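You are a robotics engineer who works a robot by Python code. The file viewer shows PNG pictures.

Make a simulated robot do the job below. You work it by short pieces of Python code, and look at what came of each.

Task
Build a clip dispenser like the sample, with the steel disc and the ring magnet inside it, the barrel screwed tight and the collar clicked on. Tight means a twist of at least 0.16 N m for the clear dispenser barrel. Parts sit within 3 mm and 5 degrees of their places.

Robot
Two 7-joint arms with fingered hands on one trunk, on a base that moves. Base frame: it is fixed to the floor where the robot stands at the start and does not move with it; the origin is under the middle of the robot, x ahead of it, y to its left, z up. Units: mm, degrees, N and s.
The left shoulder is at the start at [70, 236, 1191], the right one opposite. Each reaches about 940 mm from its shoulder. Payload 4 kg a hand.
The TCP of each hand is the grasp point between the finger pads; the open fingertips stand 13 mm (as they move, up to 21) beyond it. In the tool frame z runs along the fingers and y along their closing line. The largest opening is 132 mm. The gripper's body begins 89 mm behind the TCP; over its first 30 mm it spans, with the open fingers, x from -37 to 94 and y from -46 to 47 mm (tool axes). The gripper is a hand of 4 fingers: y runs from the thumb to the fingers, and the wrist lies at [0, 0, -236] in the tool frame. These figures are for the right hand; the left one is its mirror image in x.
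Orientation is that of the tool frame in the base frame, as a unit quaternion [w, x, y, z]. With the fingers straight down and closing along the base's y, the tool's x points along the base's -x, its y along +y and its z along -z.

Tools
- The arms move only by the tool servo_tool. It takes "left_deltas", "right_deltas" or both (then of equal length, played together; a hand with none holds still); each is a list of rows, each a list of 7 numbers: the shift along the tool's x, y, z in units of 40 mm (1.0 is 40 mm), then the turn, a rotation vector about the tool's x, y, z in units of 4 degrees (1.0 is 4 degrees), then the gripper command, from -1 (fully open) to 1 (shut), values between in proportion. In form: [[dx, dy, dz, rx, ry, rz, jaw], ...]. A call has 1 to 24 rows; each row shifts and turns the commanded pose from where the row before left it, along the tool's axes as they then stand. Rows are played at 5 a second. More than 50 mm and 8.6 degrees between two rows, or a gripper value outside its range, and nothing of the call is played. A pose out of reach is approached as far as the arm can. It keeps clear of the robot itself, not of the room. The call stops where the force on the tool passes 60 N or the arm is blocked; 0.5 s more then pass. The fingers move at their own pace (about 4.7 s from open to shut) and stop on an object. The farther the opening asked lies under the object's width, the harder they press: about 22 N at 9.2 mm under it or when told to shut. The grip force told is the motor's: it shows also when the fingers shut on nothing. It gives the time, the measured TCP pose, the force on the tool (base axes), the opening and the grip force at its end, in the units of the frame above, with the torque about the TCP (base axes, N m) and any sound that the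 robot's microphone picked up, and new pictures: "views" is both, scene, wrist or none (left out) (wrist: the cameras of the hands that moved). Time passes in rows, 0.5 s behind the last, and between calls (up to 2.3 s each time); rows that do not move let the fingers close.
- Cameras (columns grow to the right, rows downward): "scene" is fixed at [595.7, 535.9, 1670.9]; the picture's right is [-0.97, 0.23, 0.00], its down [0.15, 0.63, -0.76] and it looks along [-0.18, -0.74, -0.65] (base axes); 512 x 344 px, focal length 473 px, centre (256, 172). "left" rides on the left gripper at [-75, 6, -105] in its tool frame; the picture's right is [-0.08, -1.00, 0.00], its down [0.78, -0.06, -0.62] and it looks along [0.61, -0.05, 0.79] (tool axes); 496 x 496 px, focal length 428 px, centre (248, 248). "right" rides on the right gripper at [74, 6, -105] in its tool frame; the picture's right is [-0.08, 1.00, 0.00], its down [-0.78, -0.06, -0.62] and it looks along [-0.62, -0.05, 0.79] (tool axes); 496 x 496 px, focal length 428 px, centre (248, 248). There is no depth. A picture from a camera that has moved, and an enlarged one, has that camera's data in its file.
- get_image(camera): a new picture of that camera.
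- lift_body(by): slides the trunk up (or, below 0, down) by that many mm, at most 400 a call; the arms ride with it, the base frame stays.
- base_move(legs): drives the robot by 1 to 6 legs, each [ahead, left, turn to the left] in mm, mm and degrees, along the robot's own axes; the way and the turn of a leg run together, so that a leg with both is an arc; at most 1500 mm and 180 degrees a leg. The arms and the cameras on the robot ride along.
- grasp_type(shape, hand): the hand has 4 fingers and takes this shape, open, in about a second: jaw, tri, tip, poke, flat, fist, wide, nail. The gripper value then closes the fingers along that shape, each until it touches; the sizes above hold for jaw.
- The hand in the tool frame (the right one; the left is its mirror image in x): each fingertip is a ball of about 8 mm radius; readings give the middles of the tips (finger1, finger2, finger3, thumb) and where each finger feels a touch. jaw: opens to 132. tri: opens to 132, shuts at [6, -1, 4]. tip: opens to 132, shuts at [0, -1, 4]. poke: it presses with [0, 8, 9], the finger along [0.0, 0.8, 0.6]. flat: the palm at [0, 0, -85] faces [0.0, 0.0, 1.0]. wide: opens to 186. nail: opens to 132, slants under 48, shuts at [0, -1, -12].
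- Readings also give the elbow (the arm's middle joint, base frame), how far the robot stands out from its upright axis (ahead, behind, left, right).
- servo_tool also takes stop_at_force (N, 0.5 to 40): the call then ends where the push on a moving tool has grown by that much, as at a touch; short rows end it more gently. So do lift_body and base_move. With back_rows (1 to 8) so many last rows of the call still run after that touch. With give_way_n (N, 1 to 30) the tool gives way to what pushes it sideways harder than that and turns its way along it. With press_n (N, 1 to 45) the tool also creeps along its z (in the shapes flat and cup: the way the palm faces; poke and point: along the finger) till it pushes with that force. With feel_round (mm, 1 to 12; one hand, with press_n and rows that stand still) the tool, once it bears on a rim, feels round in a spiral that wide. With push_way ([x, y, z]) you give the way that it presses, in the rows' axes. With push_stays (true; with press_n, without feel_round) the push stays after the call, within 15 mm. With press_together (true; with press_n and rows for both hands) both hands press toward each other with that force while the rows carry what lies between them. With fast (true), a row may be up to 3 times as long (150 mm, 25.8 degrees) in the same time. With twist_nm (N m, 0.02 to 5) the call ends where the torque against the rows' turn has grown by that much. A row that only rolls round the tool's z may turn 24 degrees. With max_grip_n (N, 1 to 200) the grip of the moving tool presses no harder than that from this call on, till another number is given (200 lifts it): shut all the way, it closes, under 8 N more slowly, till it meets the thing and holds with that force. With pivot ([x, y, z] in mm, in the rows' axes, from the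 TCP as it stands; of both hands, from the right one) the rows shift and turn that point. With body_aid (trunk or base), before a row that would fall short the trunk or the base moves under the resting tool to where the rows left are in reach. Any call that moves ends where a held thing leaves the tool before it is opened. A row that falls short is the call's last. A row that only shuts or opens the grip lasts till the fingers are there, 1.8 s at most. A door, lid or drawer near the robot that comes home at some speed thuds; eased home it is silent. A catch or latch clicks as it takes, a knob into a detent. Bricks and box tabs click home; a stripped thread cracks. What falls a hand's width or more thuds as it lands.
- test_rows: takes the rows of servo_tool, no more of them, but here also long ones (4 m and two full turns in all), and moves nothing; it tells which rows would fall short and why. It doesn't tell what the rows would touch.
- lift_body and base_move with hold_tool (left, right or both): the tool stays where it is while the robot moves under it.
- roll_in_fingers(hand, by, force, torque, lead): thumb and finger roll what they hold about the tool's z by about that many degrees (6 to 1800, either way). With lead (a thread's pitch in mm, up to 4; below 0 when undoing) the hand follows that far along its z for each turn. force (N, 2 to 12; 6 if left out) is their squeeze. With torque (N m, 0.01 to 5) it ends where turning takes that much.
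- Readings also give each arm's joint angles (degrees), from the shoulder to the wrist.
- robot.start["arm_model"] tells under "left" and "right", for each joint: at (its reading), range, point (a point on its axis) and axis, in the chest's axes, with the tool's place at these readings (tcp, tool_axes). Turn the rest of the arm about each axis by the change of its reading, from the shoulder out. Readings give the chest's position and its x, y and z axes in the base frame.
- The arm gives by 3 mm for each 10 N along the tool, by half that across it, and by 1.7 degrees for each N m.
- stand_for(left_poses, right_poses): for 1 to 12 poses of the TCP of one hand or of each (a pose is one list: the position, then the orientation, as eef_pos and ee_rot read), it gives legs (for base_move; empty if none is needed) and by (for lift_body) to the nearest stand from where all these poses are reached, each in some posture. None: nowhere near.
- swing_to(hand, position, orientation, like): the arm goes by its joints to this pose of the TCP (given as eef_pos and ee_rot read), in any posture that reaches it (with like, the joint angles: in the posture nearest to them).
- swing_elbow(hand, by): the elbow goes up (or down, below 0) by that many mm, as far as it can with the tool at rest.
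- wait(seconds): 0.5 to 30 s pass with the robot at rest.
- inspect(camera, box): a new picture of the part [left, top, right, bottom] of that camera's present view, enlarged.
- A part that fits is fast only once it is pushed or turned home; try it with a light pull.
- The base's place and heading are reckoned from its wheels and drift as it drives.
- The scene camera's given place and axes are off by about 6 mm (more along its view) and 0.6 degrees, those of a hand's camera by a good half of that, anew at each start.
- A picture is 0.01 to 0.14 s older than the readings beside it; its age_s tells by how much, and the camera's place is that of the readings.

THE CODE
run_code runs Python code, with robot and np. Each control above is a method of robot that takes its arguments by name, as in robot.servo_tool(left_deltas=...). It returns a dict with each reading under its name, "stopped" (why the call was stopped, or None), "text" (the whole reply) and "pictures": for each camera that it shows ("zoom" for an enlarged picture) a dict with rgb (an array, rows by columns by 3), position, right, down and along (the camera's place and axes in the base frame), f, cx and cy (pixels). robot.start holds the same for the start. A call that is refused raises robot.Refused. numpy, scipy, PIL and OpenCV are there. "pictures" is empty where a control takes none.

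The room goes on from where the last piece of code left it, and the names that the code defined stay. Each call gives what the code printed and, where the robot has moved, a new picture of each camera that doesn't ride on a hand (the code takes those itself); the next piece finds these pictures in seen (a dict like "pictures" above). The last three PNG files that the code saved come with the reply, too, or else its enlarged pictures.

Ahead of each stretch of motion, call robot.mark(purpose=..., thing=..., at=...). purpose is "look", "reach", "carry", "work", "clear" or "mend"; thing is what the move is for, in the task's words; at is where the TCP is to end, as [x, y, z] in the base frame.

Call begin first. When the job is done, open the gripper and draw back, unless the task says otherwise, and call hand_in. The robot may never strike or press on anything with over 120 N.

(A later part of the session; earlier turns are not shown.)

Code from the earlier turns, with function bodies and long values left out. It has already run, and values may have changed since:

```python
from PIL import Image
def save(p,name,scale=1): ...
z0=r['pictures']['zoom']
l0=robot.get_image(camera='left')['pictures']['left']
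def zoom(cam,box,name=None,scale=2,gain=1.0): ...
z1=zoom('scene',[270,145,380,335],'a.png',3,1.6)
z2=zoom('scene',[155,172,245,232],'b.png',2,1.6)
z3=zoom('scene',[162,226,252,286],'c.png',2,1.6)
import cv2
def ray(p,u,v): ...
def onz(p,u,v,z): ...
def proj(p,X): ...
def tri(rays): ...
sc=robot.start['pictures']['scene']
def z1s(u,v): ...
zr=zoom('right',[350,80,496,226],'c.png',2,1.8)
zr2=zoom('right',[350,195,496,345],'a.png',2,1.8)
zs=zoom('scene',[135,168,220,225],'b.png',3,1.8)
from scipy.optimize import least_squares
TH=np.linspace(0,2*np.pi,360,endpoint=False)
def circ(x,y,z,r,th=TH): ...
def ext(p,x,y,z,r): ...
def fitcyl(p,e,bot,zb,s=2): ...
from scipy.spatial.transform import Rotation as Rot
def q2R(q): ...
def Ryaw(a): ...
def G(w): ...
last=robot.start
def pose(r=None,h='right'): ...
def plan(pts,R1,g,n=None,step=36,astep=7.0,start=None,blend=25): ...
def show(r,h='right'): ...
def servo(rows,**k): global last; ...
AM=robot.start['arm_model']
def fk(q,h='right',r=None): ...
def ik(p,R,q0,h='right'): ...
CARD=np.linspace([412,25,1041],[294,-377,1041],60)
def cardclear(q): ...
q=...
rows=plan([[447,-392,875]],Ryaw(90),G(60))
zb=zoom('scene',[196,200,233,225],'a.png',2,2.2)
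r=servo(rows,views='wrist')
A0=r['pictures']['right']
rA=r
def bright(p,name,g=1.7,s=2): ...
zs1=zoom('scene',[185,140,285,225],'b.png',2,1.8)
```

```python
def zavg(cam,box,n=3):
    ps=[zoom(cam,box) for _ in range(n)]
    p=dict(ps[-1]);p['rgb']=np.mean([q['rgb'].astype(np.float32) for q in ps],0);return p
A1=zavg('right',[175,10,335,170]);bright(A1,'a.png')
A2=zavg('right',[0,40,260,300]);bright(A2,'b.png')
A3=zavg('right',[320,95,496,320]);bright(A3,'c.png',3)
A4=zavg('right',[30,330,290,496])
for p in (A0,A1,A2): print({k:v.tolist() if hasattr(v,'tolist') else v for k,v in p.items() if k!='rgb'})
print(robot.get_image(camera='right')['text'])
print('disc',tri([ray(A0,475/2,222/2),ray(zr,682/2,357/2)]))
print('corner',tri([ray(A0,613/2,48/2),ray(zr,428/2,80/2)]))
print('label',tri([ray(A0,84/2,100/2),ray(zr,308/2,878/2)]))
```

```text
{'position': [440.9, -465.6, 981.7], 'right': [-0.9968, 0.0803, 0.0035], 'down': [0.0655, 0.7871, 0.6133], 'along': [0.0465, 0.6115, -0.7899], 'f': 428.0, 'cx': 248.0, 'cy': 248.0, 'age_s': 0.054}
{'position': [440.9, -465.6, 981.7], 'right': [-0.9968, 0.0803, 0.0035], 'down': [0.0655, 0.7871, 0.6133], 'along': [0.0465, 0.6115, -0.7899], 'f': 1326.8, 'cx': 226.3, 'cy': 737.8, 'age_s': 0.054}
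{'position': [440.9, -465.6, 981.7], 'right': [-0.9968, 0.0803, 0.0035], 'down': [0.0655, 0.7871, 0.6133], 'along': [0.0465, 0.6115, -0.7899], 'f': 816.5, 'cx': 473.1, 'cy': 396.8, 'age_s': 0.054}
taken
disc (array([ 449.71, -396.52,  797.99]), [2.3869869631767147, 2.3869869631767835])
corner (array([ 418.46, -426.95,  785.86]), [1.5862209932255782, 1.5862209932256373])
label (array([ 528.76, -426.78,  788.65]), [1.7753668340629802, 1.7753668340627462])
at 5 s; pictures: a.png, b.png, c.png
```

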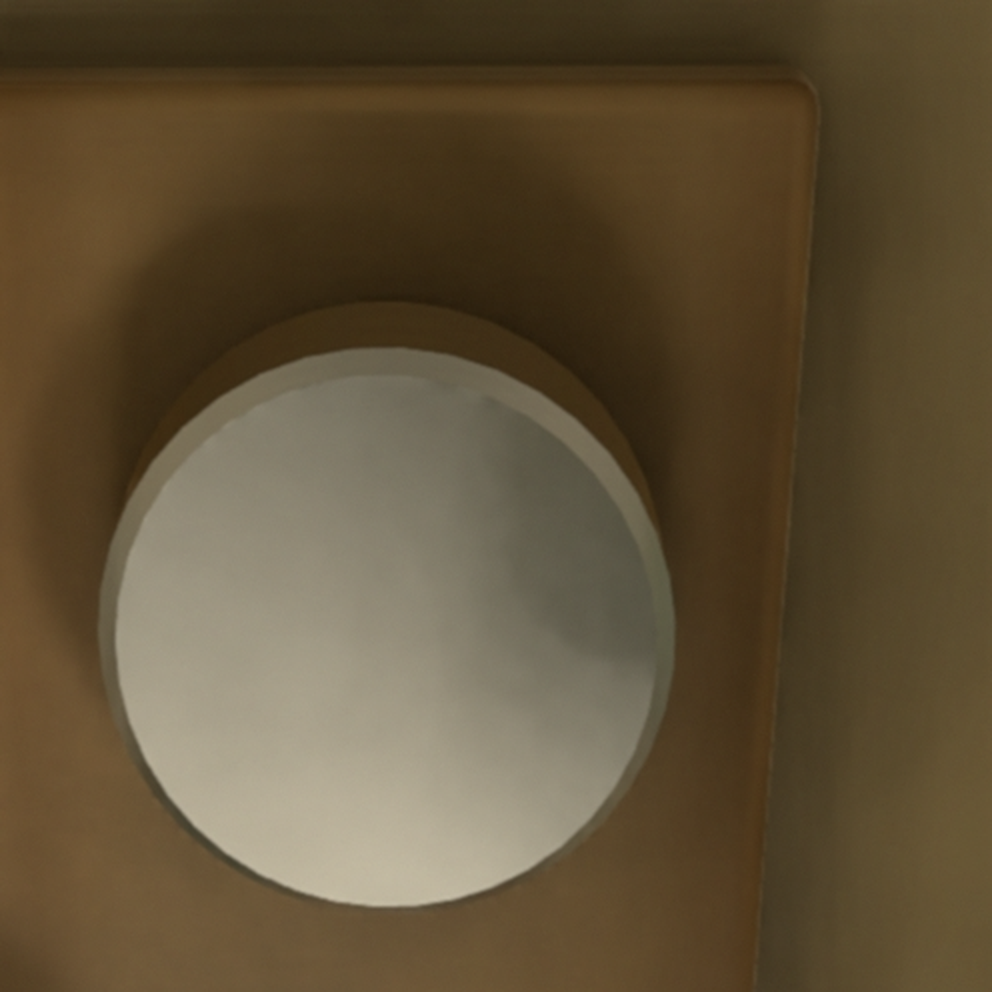

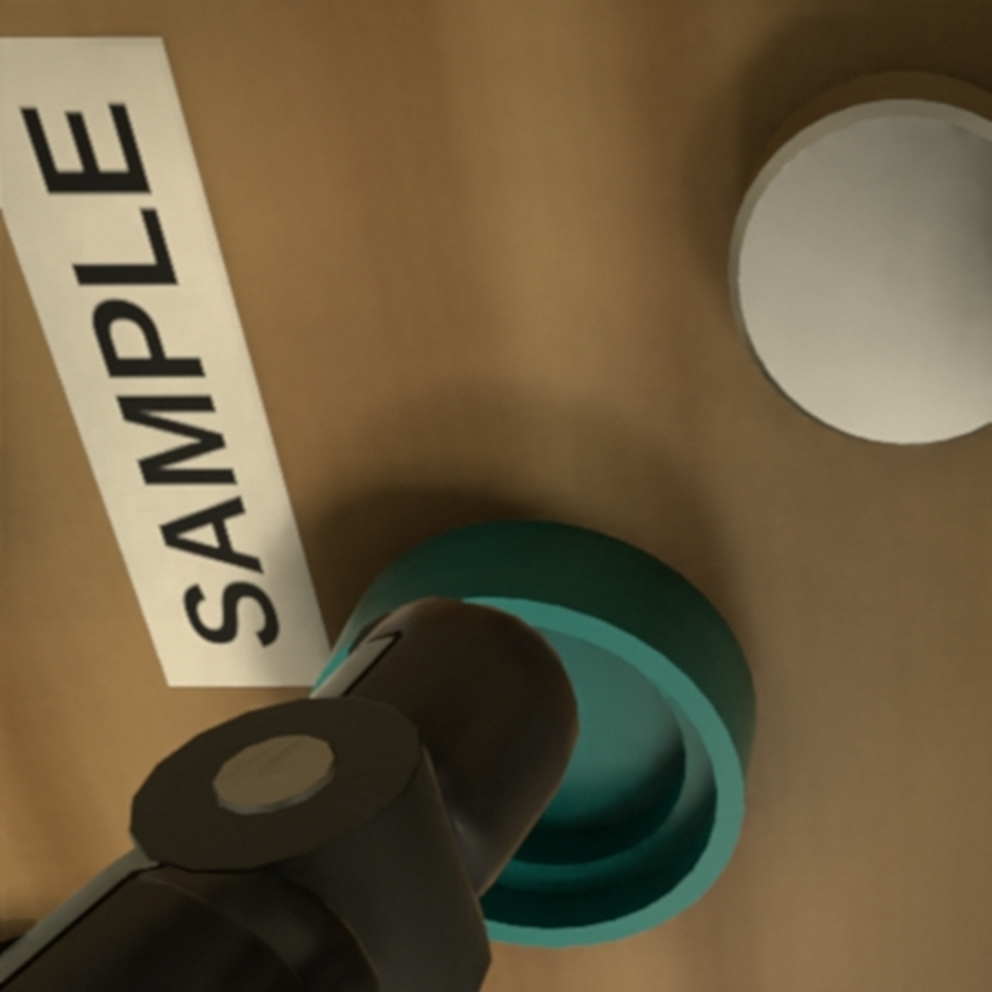

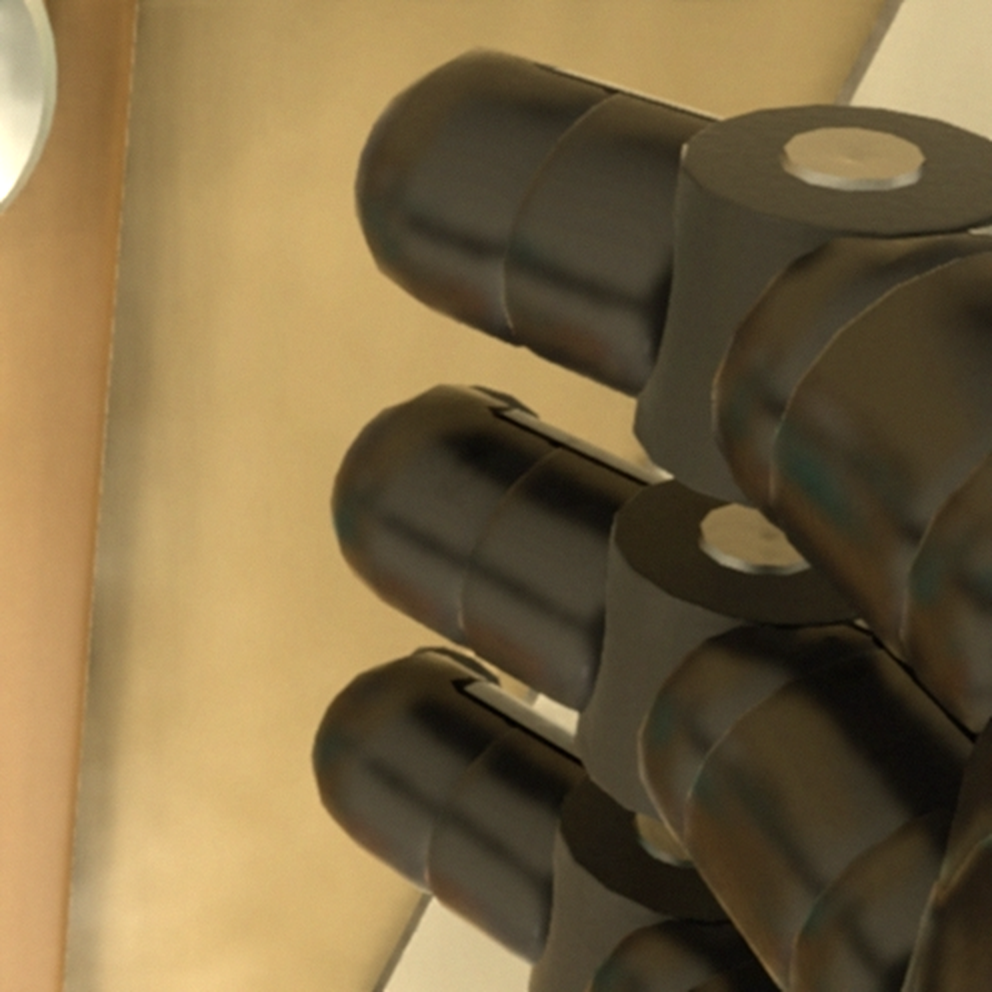

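```python
def adj(p,e):
    C=np.array([p['right'],p['down'],p['along']]).T
    C2=C@Rot.from_rotvec(np.radians(e[3:6])).as_matrix()
    q=dict(p);q['position']=np.array(p['position'])+C@e[:3];q['right'],q['down'],q['along']=C2.T;return q
def rays(p,uv):
    uv=np.asarray(uv,float).reshape(-1,2)
    d=np.array(p['along'])+np.outer((uv[:,0]-p['cx'])/p['f'],p['right'])+np.outer((uv[:,1]-p['cy'])/p['f'],p['down'])
    return np.array(p['position'],float),d/np.linalg.norm(d,axis=1)[:,None]
def r_pt(p,uv,X):
    o,d=rays(p,uv);v=np.array(X)-o;v=v-d[0]*(v@d[0]);return v
def r_circ(p,uv,x,y,z,r):
    o,d=rays(p,uv);P=o+d*((z-o[2])/d[:,2])[:,None];return np.hypot(P[:,0]-x,P[:,1]-y)-r
def r_sph(p,uv,X,r):
    o,d=rays(p,uv);return np.linalg.norm(np.cross(X-o,d),axis=1)-r
class V:
    def __init__(s,**k): s.k={a:np.atleast_1d(np.array(b,float)) for a,b in k.items()}
    def vec(s): return np.concatenate(list(s.k.values()))
    def un(s,x):
        o={};i=0
        for a,b in s.k.items(): o[a]=x[i:i+len(b)] if len(b)>1 else x[i]; i+=len(b)
        return o
def solve(f,quiet=False,**k):
    v=V(**k);o=least_squares(lambda x:np.concatenate([np.atleast_1d(a) for a in f(v.un(x))]),v.vec(),loss='soft_l1')
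    sd=np.sqrt(np.diag(np.linalg.pinv(o.jac.T@o.jac)));S=v.un(o.x);D=v.un(sd)
    if not quiet:
        for a in S: print(a,np.round(S[a],2),'+-',np.round(D[a],2))
        print('rms',np.sqrt(np.mean(o.fun**2)),'max',np.abs(o.fun).max())
    return S
a2=lambda *l:np.array(l,float)/2
a3=lambda *l:np.array(l,float)/3
pA,RA=pose(rA); tipsA=np.array([[23,38,5],[0,38,5],[-23,38,5],[0,-39.6,4.2]])@RA.T+pA
SV=np.array([.4,.4,.4,.1,.1,.1])
def f1(s):
    c0=lambda p:adj(p,s['eh']+s['v0']);cA=lambda p:adj(p,s['eh']+s['vA']);cH=lambda p:adj(p,s['eh']);cS=lambda p:adj(p,s['es'])
    zb=s['zb'];L1,L2,L3=[np.r_[s[k],zb+.2] for k in('L1','L2','L3')];d=s['disc']
    return [s['eh']/[2.5,2.5,3,.3,.3,.3],s['es']/[5,5,9,.5,.5,.5],s['v0']/SV,s['vA']/SV,
     r_pt(c0(zr),a2(308,878),L1)/.3,r_pt(c0(zr2),a2(326,94),L1)/.3,r_pt(cA(A2),a2(162,37),L1)/.3,r_pt(cS(zs),a3(1196,474),L1)/.4,
     r_pt(c0(zr2),a2(292,230),L2)/.3,r_pt(cS(zs),a3(1038,491),L2)/.4,r_pt(cA(A2),a2(168,686),L3)/.3,r_pt(cS(zs),a3(1069,887),L3)/.4,
     r_circ(cA(A1),a2(116,635,385,375,657,640,390,905),*d)/.2,r_circ(c0(zr),a2(521,388,738,208,640,506,845,320),*d)/.3,r_pt(cS(z2),a2(867,243),d[:3])/.5,
     r_pt(cS(zs),a3(710,299),s['top'])/.5,r_pt(c0(zr2),a2(703,831),s['top'])/.8,
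     r_sph(cH(A3),a2(356,187,388,104,470,51,382,268),tipsA[0],s['rf'])/.4,r_sph(cH(A3),a2(332,497,360,428,438,386,352,565),tipsA[1],s['rf'])/.4,r_sph(cH(A3),a2(313,757,340,692,410,655,328,815),tipsA[2],s['rf'])/.4,
     r_sph(cH(A2),a2(578,720,555,648,490,608,430,597,560,775),tipsA[3],s['rt'])/.4,(s['rf']-8.2)/.5,(s['rt']-9.5)/1,
     r_pt(cS(zs1),a2(366,299),tipsA[3])/1,r_pt(cS(zs1),a2(620,311),tipsA[2])/1]
S1=solve(f1,eh=np.zeros(6),es=np.zeros(6),v0=np.zeros(6),vA=np.zeros(6),zb=783,L1=[528,-425],L2=[551,-427],L3=[558,-340],disc=[448,-394,794,19],top=[594,-385,866],rf=8,rt=9.5)
```

```text
eh [ 1.65  1.11  2.18  0.   -0.08 -0.07] +- [0.54 0.46 0.84 0.18 0.18 0.17]
es [-1.59 -0.96  2.4   0.54 -0.29  0.13] +- [4.56 4.53 6.73 0.21 0.21 0.34]
v0 [-0.11 -0.03  0.02  0.01 -0.05 -0.01] +- [0.41 0.39 0.39 0.09 0.1  0.1 ]
vA [-0.    0.12  0.07 -0.02  0.01 -0.01] +- [0.37 0.41 0.39 0.1  0.1  0.1 ]
zb 790.49 +- 1.08
L1 [ 527.31 -426.26] +- [0.69 0.69]
L2 [ 551.03 -428.07] +- [0.8 0.8]
L3 [ 557.87 -343.87] +- [0.85 0.92]
disc [ 448.94 -396.86  803.82   18.36] +- [0.5  0.57 0.89 0.12]
top [ 594.89 -389.53  871.94] +- [1.07 1.13 1.25]
rf 8.22 +- 0.26
rt 9.47 +- 0.3
rms 0.27934637611609936 max 1.0866671713341498
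at 5 s; pictures: none, as the robot has not moved
```

```python
from scipy.ndimage import map_coordinates,gaussian_filter
EH,ES=S1['eh'],S1['es'];ZB=S1['zb']
cH=lambda p:adj(p,EH);cS=lambda p:adj(p,ES)
print('base',fitcyl(cS(z2),[547,802,350,530],590,ZB))
print('disc',fitcyl(cS(z2),[784,951,191,305],338,ZB))
print('ring',fitcyl(cS(z3),[135,339,38,187],214,ZB))
print('collar',fitcyl(cS(z3),[176,438,238,440],493,ZB))
print('barrel',fitcyl(cS(z3),[604,857,301,498],663,ZB))
def f2(s):
    x,y=s['c'];z=ZB
    return [r_circ(cH(A2),a2(490,597,746,800,560,948,640,636,690,905),x,y,z+s['h'],s['ro'])/.2,
      r_circ(cH(A2),a2(715,805,560,928,620,652,680,880),x,y,z+s['h'],s['ri'])/.2,
      r_circ(cH(A2),a2(515,520,400,556,660,567,735,650),x,y,z,s['ro'])/.3,
      r_circ(cH(A2),a2(560,864,686,765,640,843),x,y,z+s['hl'],s['rp'])/.3,
      r_circ(cH(A2),a2(560,882),x,y,z+s['hl'],s['ri'])/.4,r_circ(cH(A2),a2(570,828),x,y,z+s['hf'],s['rp'])/.4,
      r_circ(cS(zb),a2(197,300,813,268,525,68,490,502),*s['c2'],z+s['h'],s['ro'])/.3,
      r_circ(cS(zb),a2(235,298,775,268,525,93,490,475),*s['c2'],z+s['h'],s['ri'])/.3,
      r_circ(cS(zb),a2(500,652),*s['c2'],z,s['ro'])/.3,r_circ(cS(zb),a2(530,152),*s['c2'],z+s['hl'],s['ri'])/.3,
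      r_circ(cS(zb),a2(530,191,299,350,725,330),*s['c2'],z+s['hl'],s['rp'])/.3,r_circ(cS(zb),a2(530,251),*s['c2'],z+s['hf'],s['rp'])/.3]
S2=solve(f2,c=[505,-335],c2=[505,-335],h=19,ro=29,ri=25,hl=11,rp=20,hf=3)
```

```text
base (array([ 504.8, -336.6,   28.8,   19.2]), array([-0.,  0.,  0., -0., -0.]))
disc (array([ 448.7, -397.9,   19.9,   10.8]), array([-0.1,  0.1,  0.1, -0.1,  0. ]))
ring (array([ 593.8, -278.6,   21.9,    8.4]), array([ 0.3, -0.3, -0.4,  0.4,  0. ]))
collar (array([ 587. , -205.1,   26.8,   16.8]), array([ 0.1, -0.1, -0.2,  0.2, -0. ]))
barrel (array([ 508.8, -140.8,   24.6,   51.6]), array([ 0.3, -0.3, -0.4,  0.3, -0. ]))
c [ 505.15 -336.77] +- [0.23 0.29]
c2 [ 504.84 -337.01] +- [0.14 0.41]
h 19.24 +- 0.4
ro 28.93 +- 0.13
ri 25.26 +- 0.12
hl 11.36 +- 0.47
rp 20.15 +- 0.19
hf 3.29 +- 0.53
rms 1.3743447088655432 max 4.200803477893675
at 5 s; pictures: none, as the robot has not moved
```

```python
r=servo(plan([[448.7,-396.9,845],[448.7,-396.9,811]],Ryaw(90),G(54),n=6),stop_at_force=None) if False else servo(plan([[448.7,-396.9,845],[448.7,-396.9,811]],Ryaw(90),G(54),n=6),views='wrist')
rB=r;B0=r['pictures']['right'];bright(B0,'a.png')
B1=zavg('right',[140,110,360,330]);bright(B1,'b.png',2)
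zs2=zavg('scene',[195,170,265,227]);bright(zs2,'c.png',2)
```

```text
t 6.2 stopped None | pos [ 449.6 -396.6  809.3] yaw 90.3 z axis [0.0014, 0.0042, -1.0]
   right_wrist_force [-0.2, -0.4, -0.3]
   right_wrist_torque [-0.03, -0.01, -0.05]
   right_grip_width 53.3
   right_finger_force 0.0
   right_shape jaw
   right_fingertips [[23.1, 35.5, 5.8], [0.8, 34.8, 4.9], [-23.1, 34.9, 5.6], [0.0, -36.2, 2.5]]
   right_joint angles [-47.4, 133.7, 10.9, 113.5, -38.7, 10.1, -38.7]
   right_elbow [269.6, -479.7, 1332.0]
   right joints allow a turn about the tool's z of [220.0, -140.0]
at 6 s; pictures: scene, a.png, b.png, c.png
```

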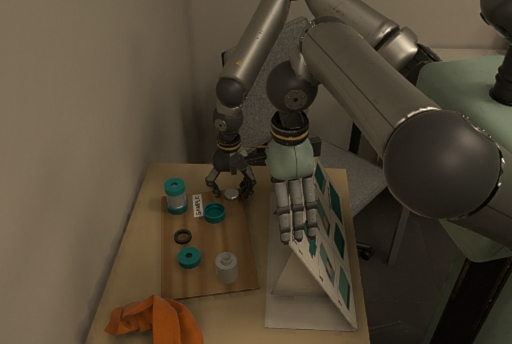

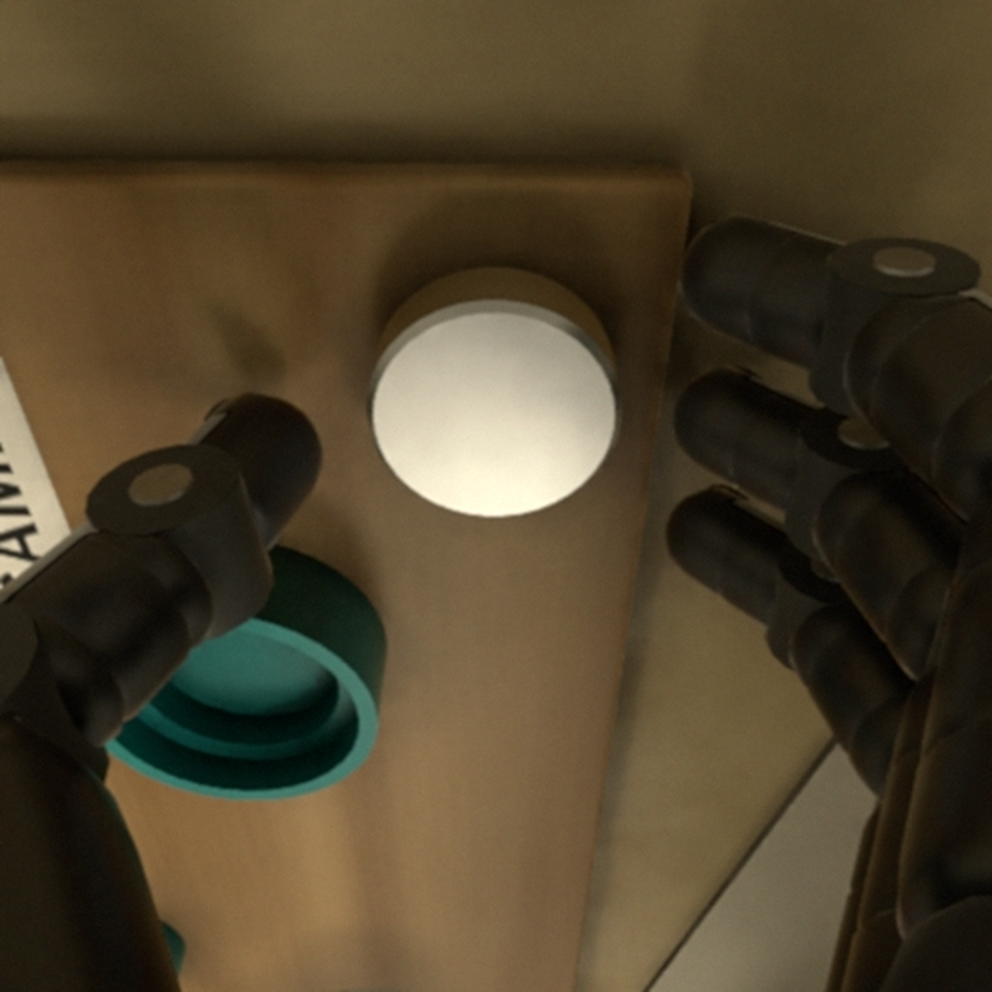

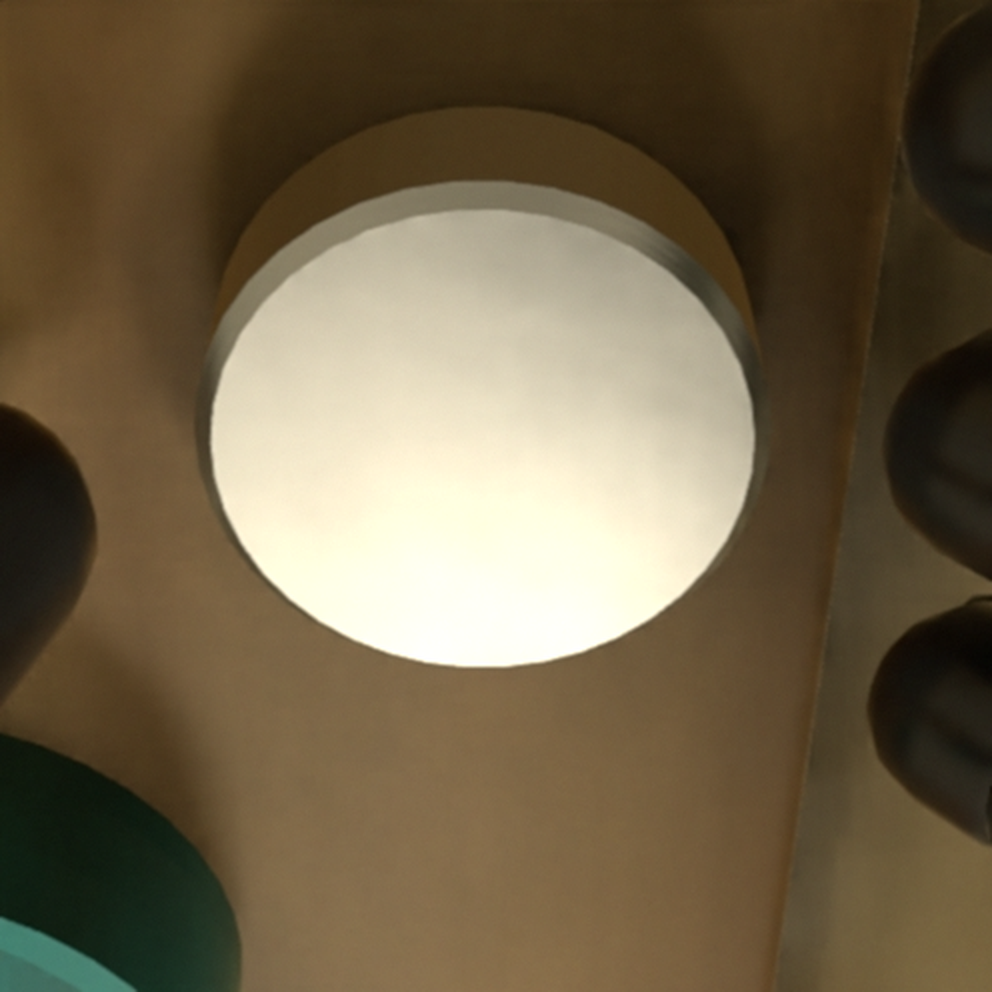

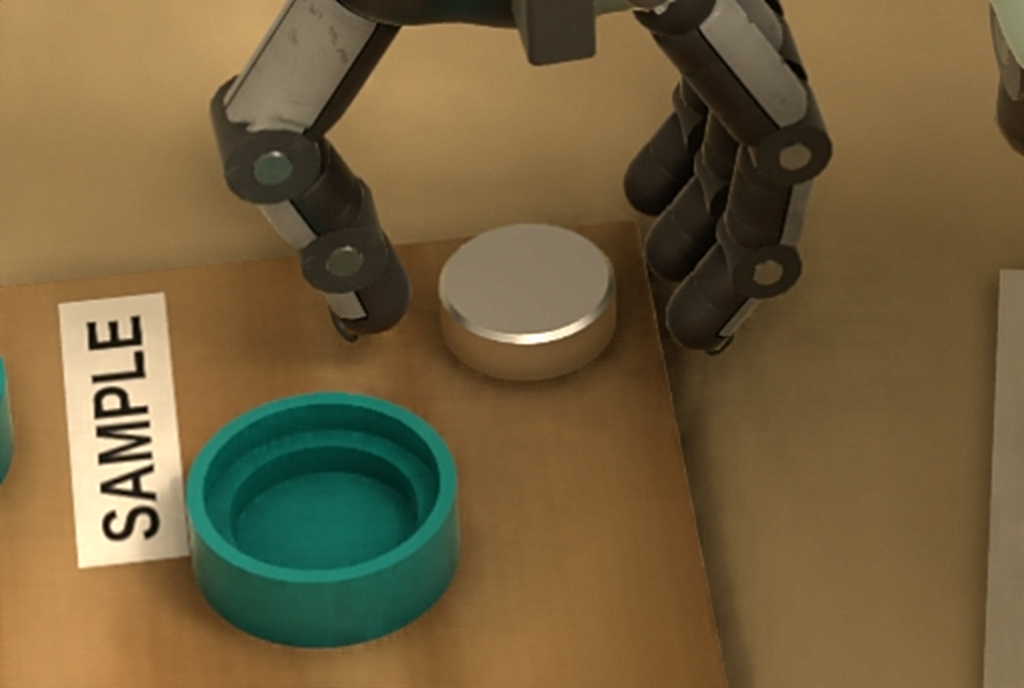

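```python
def edges(p,P3,half=5,minc=2.0,sig=0.8):
    """subpixel edge points near the projection of the 3D curve P3"""
    im=gaussian_filter(np.asarray(p['rgb'],np.float32),(sig,sig,0));q=proj(p,P3)
    t=np.gradient(q,axis=0);nrm=np.c_[t[:,1],-t[:,0]];nrm/=np.linalg.norm(nrm,axis=1)[:,None]
    s=np.arange(-half,half+.01,.25);out=[];H,W=im.shape[:2]
    for c,nn in zip(q,nrm):
        xy=c+np.outer(s,nn)
        if xy.min()<2 or xy[:,0].max()>W-2 or xy[:,1].max()>H-2: continue
        v=np.stack([map_coordinates(im[...,k],[xy[:,1]-.5,xy[:,0]-.5],order=1) for k in range(3)],1)
        g=gaussian_filter(np.linalg.norm(np.gradient(v,.25,axis=0),axis=1),2);i=g.argmax()
        if 1<i<len(s)-2 and g[i]>minc:
            o=0.5*(g[i-1]-g[i+1])/(g[i-1]-2*g[i]+g[i+1]);out.append(c+nn*(s[i]+o*.25))
    return np.array(out).reshape(-1,2)
def arc(a,b,n=40): return np.radians(np.linspace(a,b,n))
def overlay(p,curves=(),pts=(),name='a.png',g=2,s=2):
    im=cv2.resize(np.clip(np.asarray(p['rgb'],np.float32)*g,0,255).astype(np.uint8),None,fx=s,fy=s,interpolation=cv2.INTER_CUBIC)
    for P in curves:
        for u in proj(p,P)[::3]: cv2.circle(im,tuple(int(x) for x in np.round((u*s-.5)*16)),12,(255,255,0),-1,cv2.LINE_AA,4)
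    for E in pts:
        for u in E: cv2.circle(im,tuple(int(x) for x in np.round((u*s-.5)*16)),28,(255,0,0),-1,cv2.LINE_AA,4)
    Image.fromarray(im).save(name)
def fitc(p,uv,z,c0):
    return least_squares(lambda v:r_circ(p,uv,v[0],v[1],z,v[2]),c0,loss='soft_l1',f_scale=.1).x
def refine(p,uv,z,c0,th=TH[::6],half=3):
    c=fitc(p,uv,z,c0);E=edges(p,circ(c[0],c[1],z,c[2],th),half);return E
EdA=refine(cH(A1),a2(116,635,385,375,657,640,390,905),803.8,[449,-397,18])
EdB=refine(cH(B1),a2(210,435,755,435,483,209,483,667),803.8,[449,-397,18])
Ed0=refine(cH(zr),a2(521,388,738,208,640,506,845,320),803.8,[449,-397,18])
for z in (800,802,804,806): print(z,fitc(cH(A1),EdA,z,[449,-397,18]),fitc(cH(B1),EdB,z,[449,-397,18]),fitc(cH(zr),Ed0,z,[449,-397,18]))
print(B0['position'],B1['position'])
def f3(s):
    cB=lambda p:adj(p,s['eh']+s['vB']);cA=lambda p:adj(p,s['eh']+s['vA']);c0=lambda p:adj(p,s['eh']+s['v0']);d=s['disc']
    return f1(s)+[s['vB']/SV,r_circ(cB(B1),EdB,*d)/.3,r_circ(cA(A1),EdA,*d)/.3,r_circ(c0(zr),Ed0,*d)/.6,
      r_circ(cB(B1),a2(195,420,768,420,483,180),d[0],d[1],d[2]-s['ch'],s['rd'])/.1,r_circ(cB(B1),a2(483,106),d[0],d[1],d[2]-s['hb'],s['rd'])/.1,
      r_circ(cA(A1),a2(98,625,676,625,385,347),d[0],d[1],d[2]-s['ch'],s['rd'])/.1,r_circ(cA(A1),a2(385,301),d[0],d[1],d[2]-s['hb'],s['rd'])/.1]
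S3=solve(f3,**S1,vB=np.zeros(6),ch=1.2,rd=19.5,hb=11)
overlay(cH(B1),[],[EdB],g=1.3)
```

```text
800 [ 449.18 -395.58   18.79] [ 448.21 -394.21   19.  ] [ 450.98 -394.61   18.57]
802 [ 449.07 -396.32   18.58] [ 448.1  -395.53   18.66] [ 450.06 -395.53   18.46]
804 [ 448.96 -397.07   18.37] [ 447.99 -396.85   18.33] [ 449.14 -396.46   18.35]
806 [ 448.85 -397.82   18.16] [ 447.88 -398.17   17.99] [ 448.22 -397.38   18.24]
[ 443.5 -471.3  914.2] [ 443.5 -471.3  914.2]
eh [ 1.38  1.24  2.1   0.06  0.   -0.07] +- [0.51 0.43 0.76 0.16 0.17 0.16]
es [-1.96 -1.11  3.37  0.54 -0.27  0.02] +- [4.65 4.55 6.54 0.21 0.21 0.33]
v0 [-0.17 -0.07 -0.01  0.02 -0.06 -0.02] +- [0.43 0.39 0.39 0.09 0.11 0.09]
vA [ 0.21  0.1   0.35 -0.03  0.05  0.01] +- [0.4  0.35 0.43 0.09 0.11 0.09]
zb 790.3 +- 0.98
L1 [ 526.96 -426.07] +- [0.64 0.6 ]
L2 [ 550.67 -427.87] +- [0.75 0.7 ]
L3 [ 557.37 -343.75] +- [0.76 0.84]
disc [ 448.61 -396.76  803.85   18.38] +- [0.45 0.47 0.74 0.08]
top [ 594.61 -389.3   871.7 ] +- [1.03 1.05 1.17]
rf 8.27 +- 0.25
rt 9.41 +- 0.3
vB [-0.41  0.05 -0.2   0.   -0.04 -0.  ] +- [0.44 0.34 0.39 0.09 0.11 0.1 ]
ch 1.58 +- 0.24
rd 19.67 +- 0.1
hb 12.77 +- 0.29
rms 0.2466980892905147 max 1.798914715138764
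at 6 s; pictures: a.png
```

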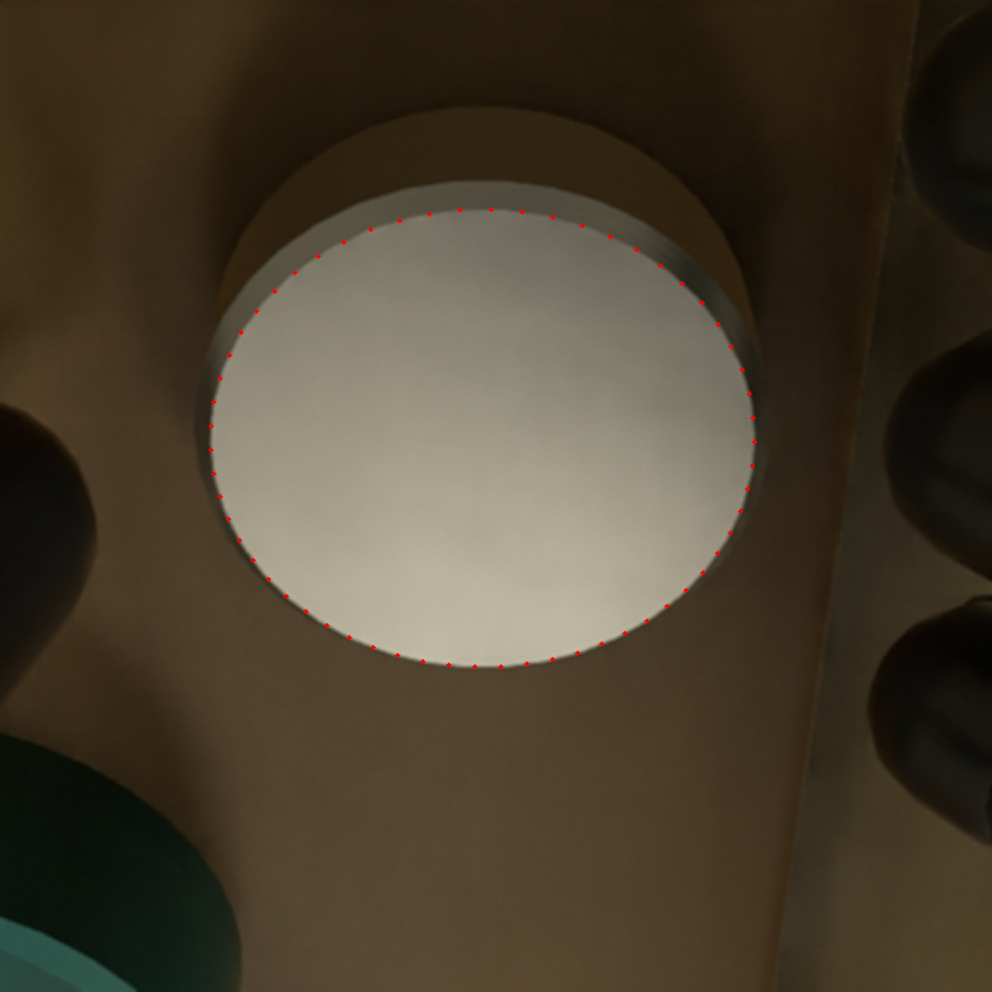

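```python
EH,ES,ZB=S3['eh'],S3['es'],790.1
B2=zavg('right',[40,255,205,420])
r=servo(plan([[448.0,-396.8,804.6]],Ryaw(90.2),G(48),n=3),stop_at_force=2.5)
r=servo([[0,0,0,0,0,0,G(33)]],views='wrist');print(r['text'])
bright(r['pictures']['right'],'a.png')
zs3=zavg('scene',[195,170,265,227]);bright(zs3,'c.png',2)
```

```text
t 7.3 stopped None | pos [ 449.8 -396.1  804.7] yaw 90.3 z axis [0.0028, 0.0028, -1.0]
   right_wrist_force [0.1, -0.5, 0.3]
   right_wrist_torque [-0.03, -0.03, -0.01]
   right_grip_width 47.0
   right_finger_force 0.2
   right_shape jaw
   right_fingertips [[23.5, 32.1, 4.7], [-0.9, 32.1, 4.9], [-23.4, 32.1, 5.5], [0.1, -32.8, 4.0]]
   right_joint angles [-48.1, 133.6, 10.9, 113.4, -38.4, 9.6, -38.7]
   right_elbow [273.5, -479.9, 1329.8]
   right joints allow a turn about the tool's z of [220.0, -140.0]
t 8.4 stopped None | pos [ 450.  -396.1  804.6] yaw 90.3 z axis [0.0028, 0.0028, -1.0]
   left_mean force [-0.22, 0.09, -0.08]
   right_wrist_force [0.3, 0.0, 0.8]
   right_mean force [0.16, -0.43, 0.0]
   right_wrist_torque [-0.01, 0.02, 0.01]
   right_grip_width 34.9
   right_finger_force 6.0
   right_shape jaw
   right_fingertips [[23.4, 24.3, 3.4], [-0.2, 28.1, 4.6], [-23.4, 23.9, 3.7], [0.5, -24.1, 3.0]]
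   right_touch [None, [0.1, 21.5, 4.5], None, [1.9, -16.6, 4.3]]
   right_joint angles [-48.1, 133.6, 10.9, 113.3, -38.4, 9.6, -38.7]
   right_elbow [273.5, -479.9, 1329.8]
   right joints allow a turn about the tool's z of [220.0, -140.0]
time_s: 8.4
left_eef_pos: [409.7, -38.0, 1087.5]
left_ee_rot: [0.0, 0.0, 1.0, 0.001]
left_wrist_force: [0.8, -0.1, -0.2]
left_mean force: [-0.22, 0.09, -0.08]
left_wrist_torque: [0.02, -0.03, 0.01]
left_grip_width: 132.0
left_finger_force: 0.1
left_shape: jaw
left_fingertips: [[-23.1, 73.6, 5.1], [-0.5, 74.1, 4.6], [22.8, 74.2, 5.0], [0.5, -75.7, 3.1]]
left_joint angles: [126.2, 7.6, -92.2, 103.4, -83.7, 35.5, -82.8]
left_elbow: [352.9, 252.2, 1399.6]
right_eef_pos: [450.0, -396.1, 804.6]
right_ee_rot: [-0.002, 0.709, -0.705, 0.0]
right_wrist_force: [0.3, 0.0, 0.8]
right_mean force: [0.16, -0.43, 0.0]
right_wrist_torque: [-0.01, 0.02, 0.01]
right_grip_width: 34.9
right_finger_force: 6.0
right_shape: jaw
right_fingertips: [[23.4, 24.3, 3.4], [-0.2, 28.1, 4.6], [-23.4, 23.9, 3.7], [0.5, -24.1, 3.0]]
right_touch: [-, [0.1, 21.5, 4.5], -, [1.9, -16.6, 4.3]]
right_joint angles: [-48.1, 133.6, 10.9, 113.3, -38.4, 9.6, -38.7]
right_elbow: [273.5, -479.9, 1329.8]
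right joints allow a turn about the tool's z of: [220.0, -140.0]
trunk travel left (down, up): [-671.0, 269.0]
robot x, y, heading: [1.6, -0.2, 0.1]
stands out: [516.0, 288.0, 309.0, 568.0]
chest position: [3.1, -1.8, 1190.9]
chest axes: [[1.0, 0.0, -0.0034], [0.0, 1.0, 0.0016], [0.0034, -0.0016, 1.0]]
at 8 s; pictures: scene, a.png, c.png
```

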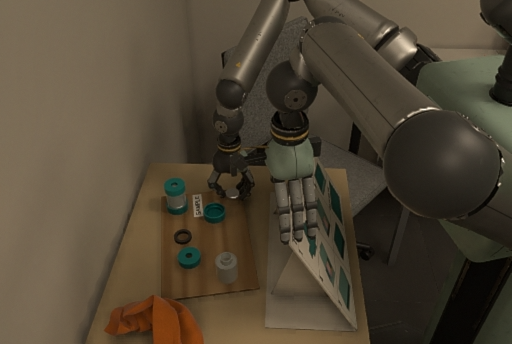

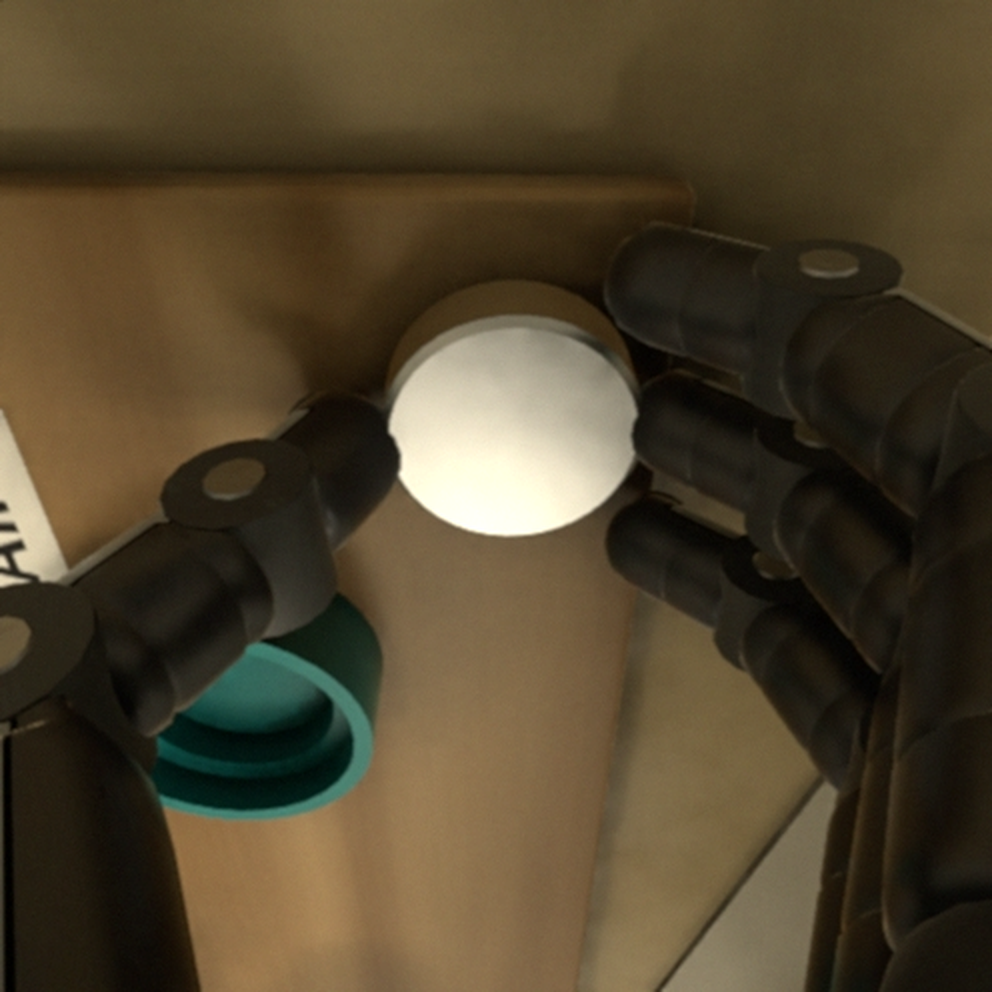

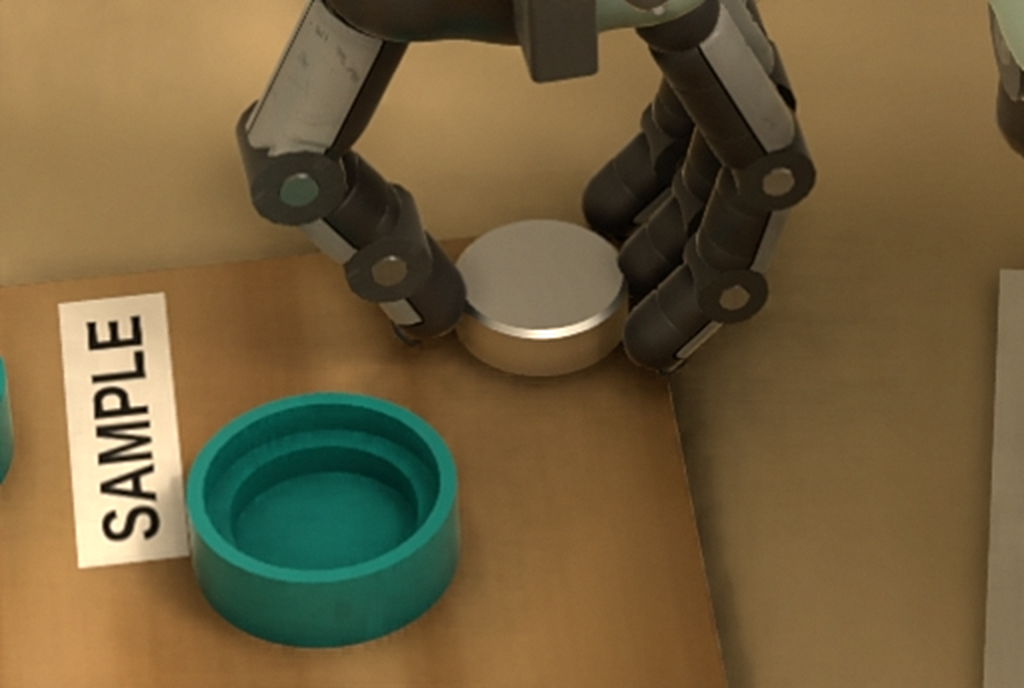

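```python
C1=zavg('right',[140,110,360,330]);rC=last
def track(p,c,z,r,th=TH[::6],halves=(12,4,2),free='r'):
    c=list(c[:2])
    for h in halves:
        E=np.vstack([edges(p,circ(c[0],c[1],z,r,t),h) for t in (th if isinstance(th,list) else [th])])
        if free=='r':
            v=least_squares(lambda v:r_circ(p,E,v[0],v[1],z,v[2]),[*c,r],loss='cauchy',f_scale=.1*h).x;c=v[:2];r=v[2]
        elif free=='z':
            v=least_squares(lambda v:r_circ(p,E,v[0],v[1],v[2],r),[*c,z],loss='cauchy',f_scale=.1*h).x;c=v[:2];z=v[2]
        else:
            c=least_squares(lambda v:r_circ(p,E,v[0],v[1],z,r),c,loss='cauchy',f_scale=.1*h).x
    res=r_circ(p,E,c[0],c[1],z,r)
    return np.array([c[0],c[1],z,r]),E[np.abs(res)<.25],round(float(np.median(np.abs(res))),3)
d,E,m=track(cH(C1),[446.5,-397],803.85,18.38,free='z');print('disc',d,m)
pC,RC=pose();print('in tool',RC.T@(d[:3]-pC))
b,Eb,m=track(cH(B2),[504.5,-336.8],809.4,28.9,arc(60,260));print('base B',b,m)
b,Eb2,m=track(cH(B2),[504.5,-336.8],809.4,25.3,arc(60,260),halves=(5,3,2));print('base B in',b,m)
overlay(cH(B2),[],[Eb,Eb2],'b.png')
b,_,m=track(cH(A2),[504.5,-336.8],809.4,28.9,arc(70,260),halves=(5,3,2));print('base A',b,m)
robot.mark(purpose='carry',thing='steel disc',at=[505,-337,824])
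r=servo(plan([[449,-396.5,843],[504.5,-336.8,843],[504.5,-336.8,831]],Ryaw(90),G(33),n=9,blend=18),views='wrist');rD=r
D1=zavg('right',[130,90,380,340]);bright(D1,'a.png',2)
zs4=zavg('scene',[182,180,252,227]);bright(zs4,'c.png',2)
```

```text
disc [ 444.65 -396.81  801.89   18.38] 0.048
in tool [0.69 5.36 2.69]
base B [ 502.19 -336.76  809.4    26.85] 0.119
base B in [ 504.41 -336.11  809.4    25.44] 0.029
base A [ 505.2  -336.51  809.4    28.93] 0.027
t 9.6 stopped stopped in row 4 (right hand): the held thing left the tool; the commanded pose is now the measured one | pos [ 457.4 -387.4  840.7] yaw 89.8 z axis [-0.0, -0.0057, -1.0]
   right_wrist_force [0.7, 0.8, -0.2]
   right_wrist_torque [0.01, 0.01, -0.02]
   right_grip_width 31.7
   right_finger_force 0.0
   right_shape jaw
   right_fingertips [[22.9, 23.7, 5.0], [0.1, 24.2, 4.1], [-24.1, 23.9, 4.0], [0.0, -24.9, 4.1]]
   right_joint angles [-43.4, 135.3, 12.0, 114.6, -41.6, 13.3, -36.3]
   right_elbow [265.0, -476.0, 1353.3]
   right joints allow a turn about the tool's z of [210.0, -140.0]
   stopped in row 4 (right hand) the held thing left the tool; the commanded pose is now the measured one
at 10 s; pictures: scene, b.png, a.png, c.png
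```

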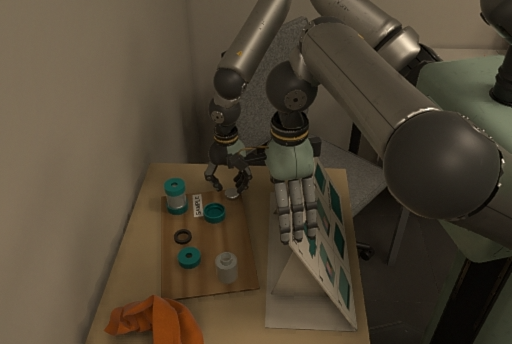

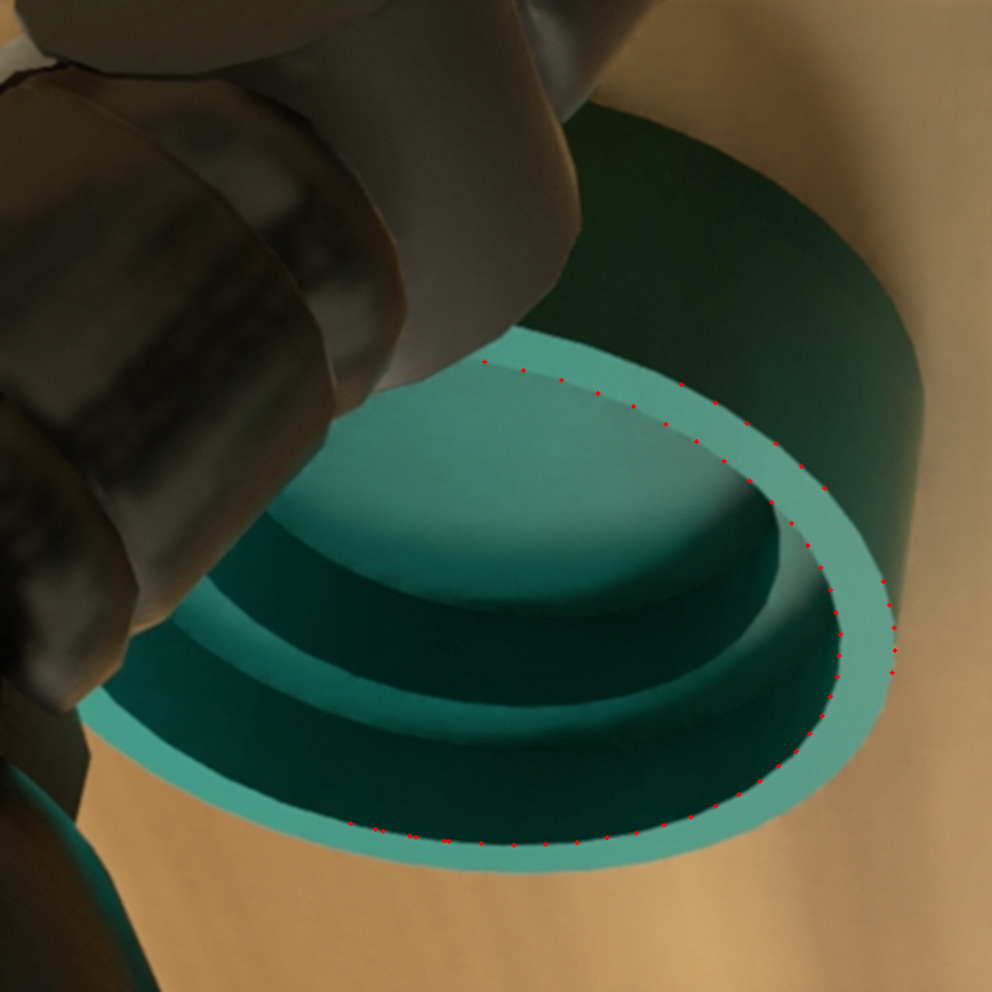

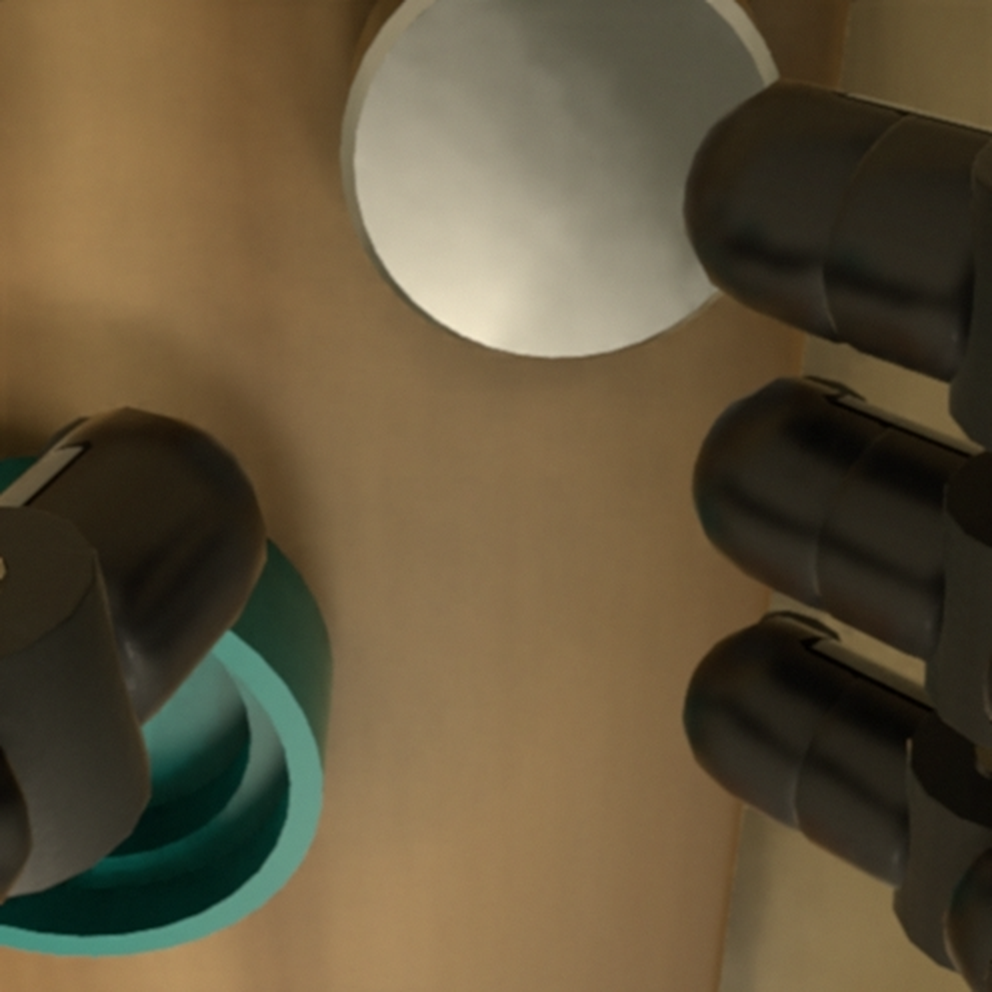

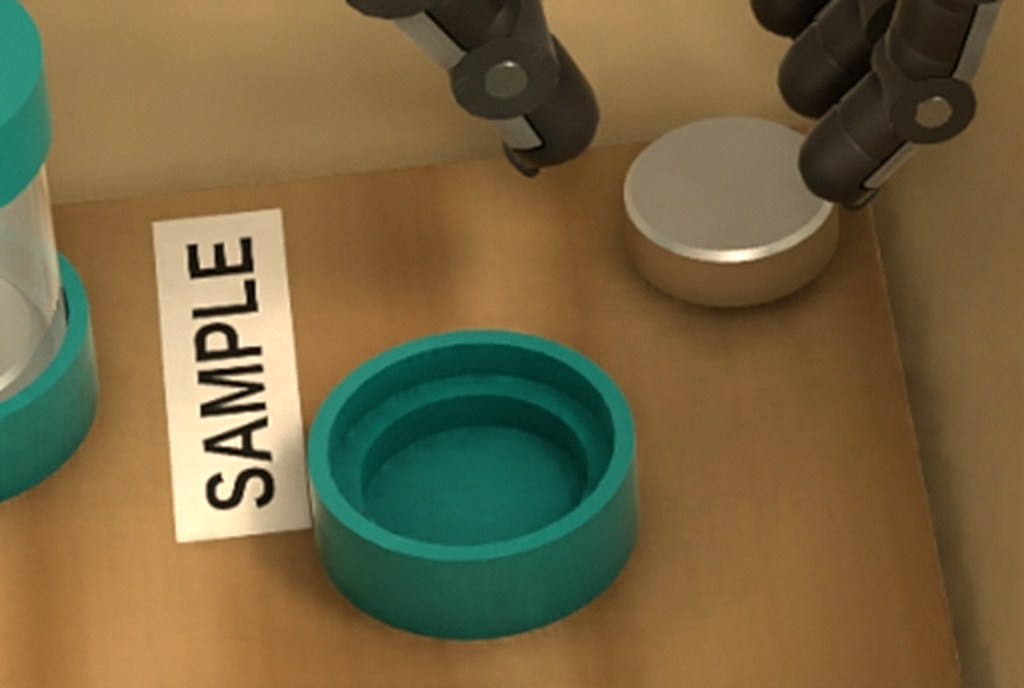

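```python
D2=zavg('right',[190,45,350,205])
d,E,m=track(cH(D2),onz(cH(D1),560/2,160/2,803.85),803.85,18.38,halves=(6,3,2),free='z');print('disc now',d,m)
overlay(cH(D2),[circ(d[0],d[1],d[2]-12.77,19.67)],[E],'a.png',2.2)
bright(C1,'b.png',2.5)
b,Eb,m=track(cH(D1),[504.5,-336.8],809.4,28.9,arc(80,200),halves=(4,3,2),free=None);print('base D',b,m)
for p in (zs2,zs3,zs4):
    print(track(cS(p),[448,-397] if p is not zs3 else [445.5,-397],803.85,18.38,arc(190,350),halves=(4,3,2),free=None)[::2])
print([k for k in rD if 'sound' in k], rD['text'][-300:])
```

```text
disc now [ 445.04 -401.61  806.7    18.38] 0.052
base D [ 502.67 -337.87  809.4    28.9 ] 0.061
(array([ 448.49, -396.82,  803.85,   18.38]), 0.072)
(array([ 445.75, -397.57,  803.85,   18.38]), 0.097)
(array([ 446.47, -398.66,  803.85,   18.38]), 0.08)
[] .0]
robot x, y, heading: [1.6, -0.2, 0.1]
stands out: [524.0, 288.0, 310.0, 560.0]
chest position: [3.3, -1.4, 1190.9]
chest axes: [[1.0, 0.0, -0.0036], [0.0, 1.0, 0.0012], [0.0036, -0.0012, 1.0]]
stopped in row 4 (right hand): the held thing left the tool; the commanded pose is now the measured one
at 10 s; pictures: a.png, b.png
```

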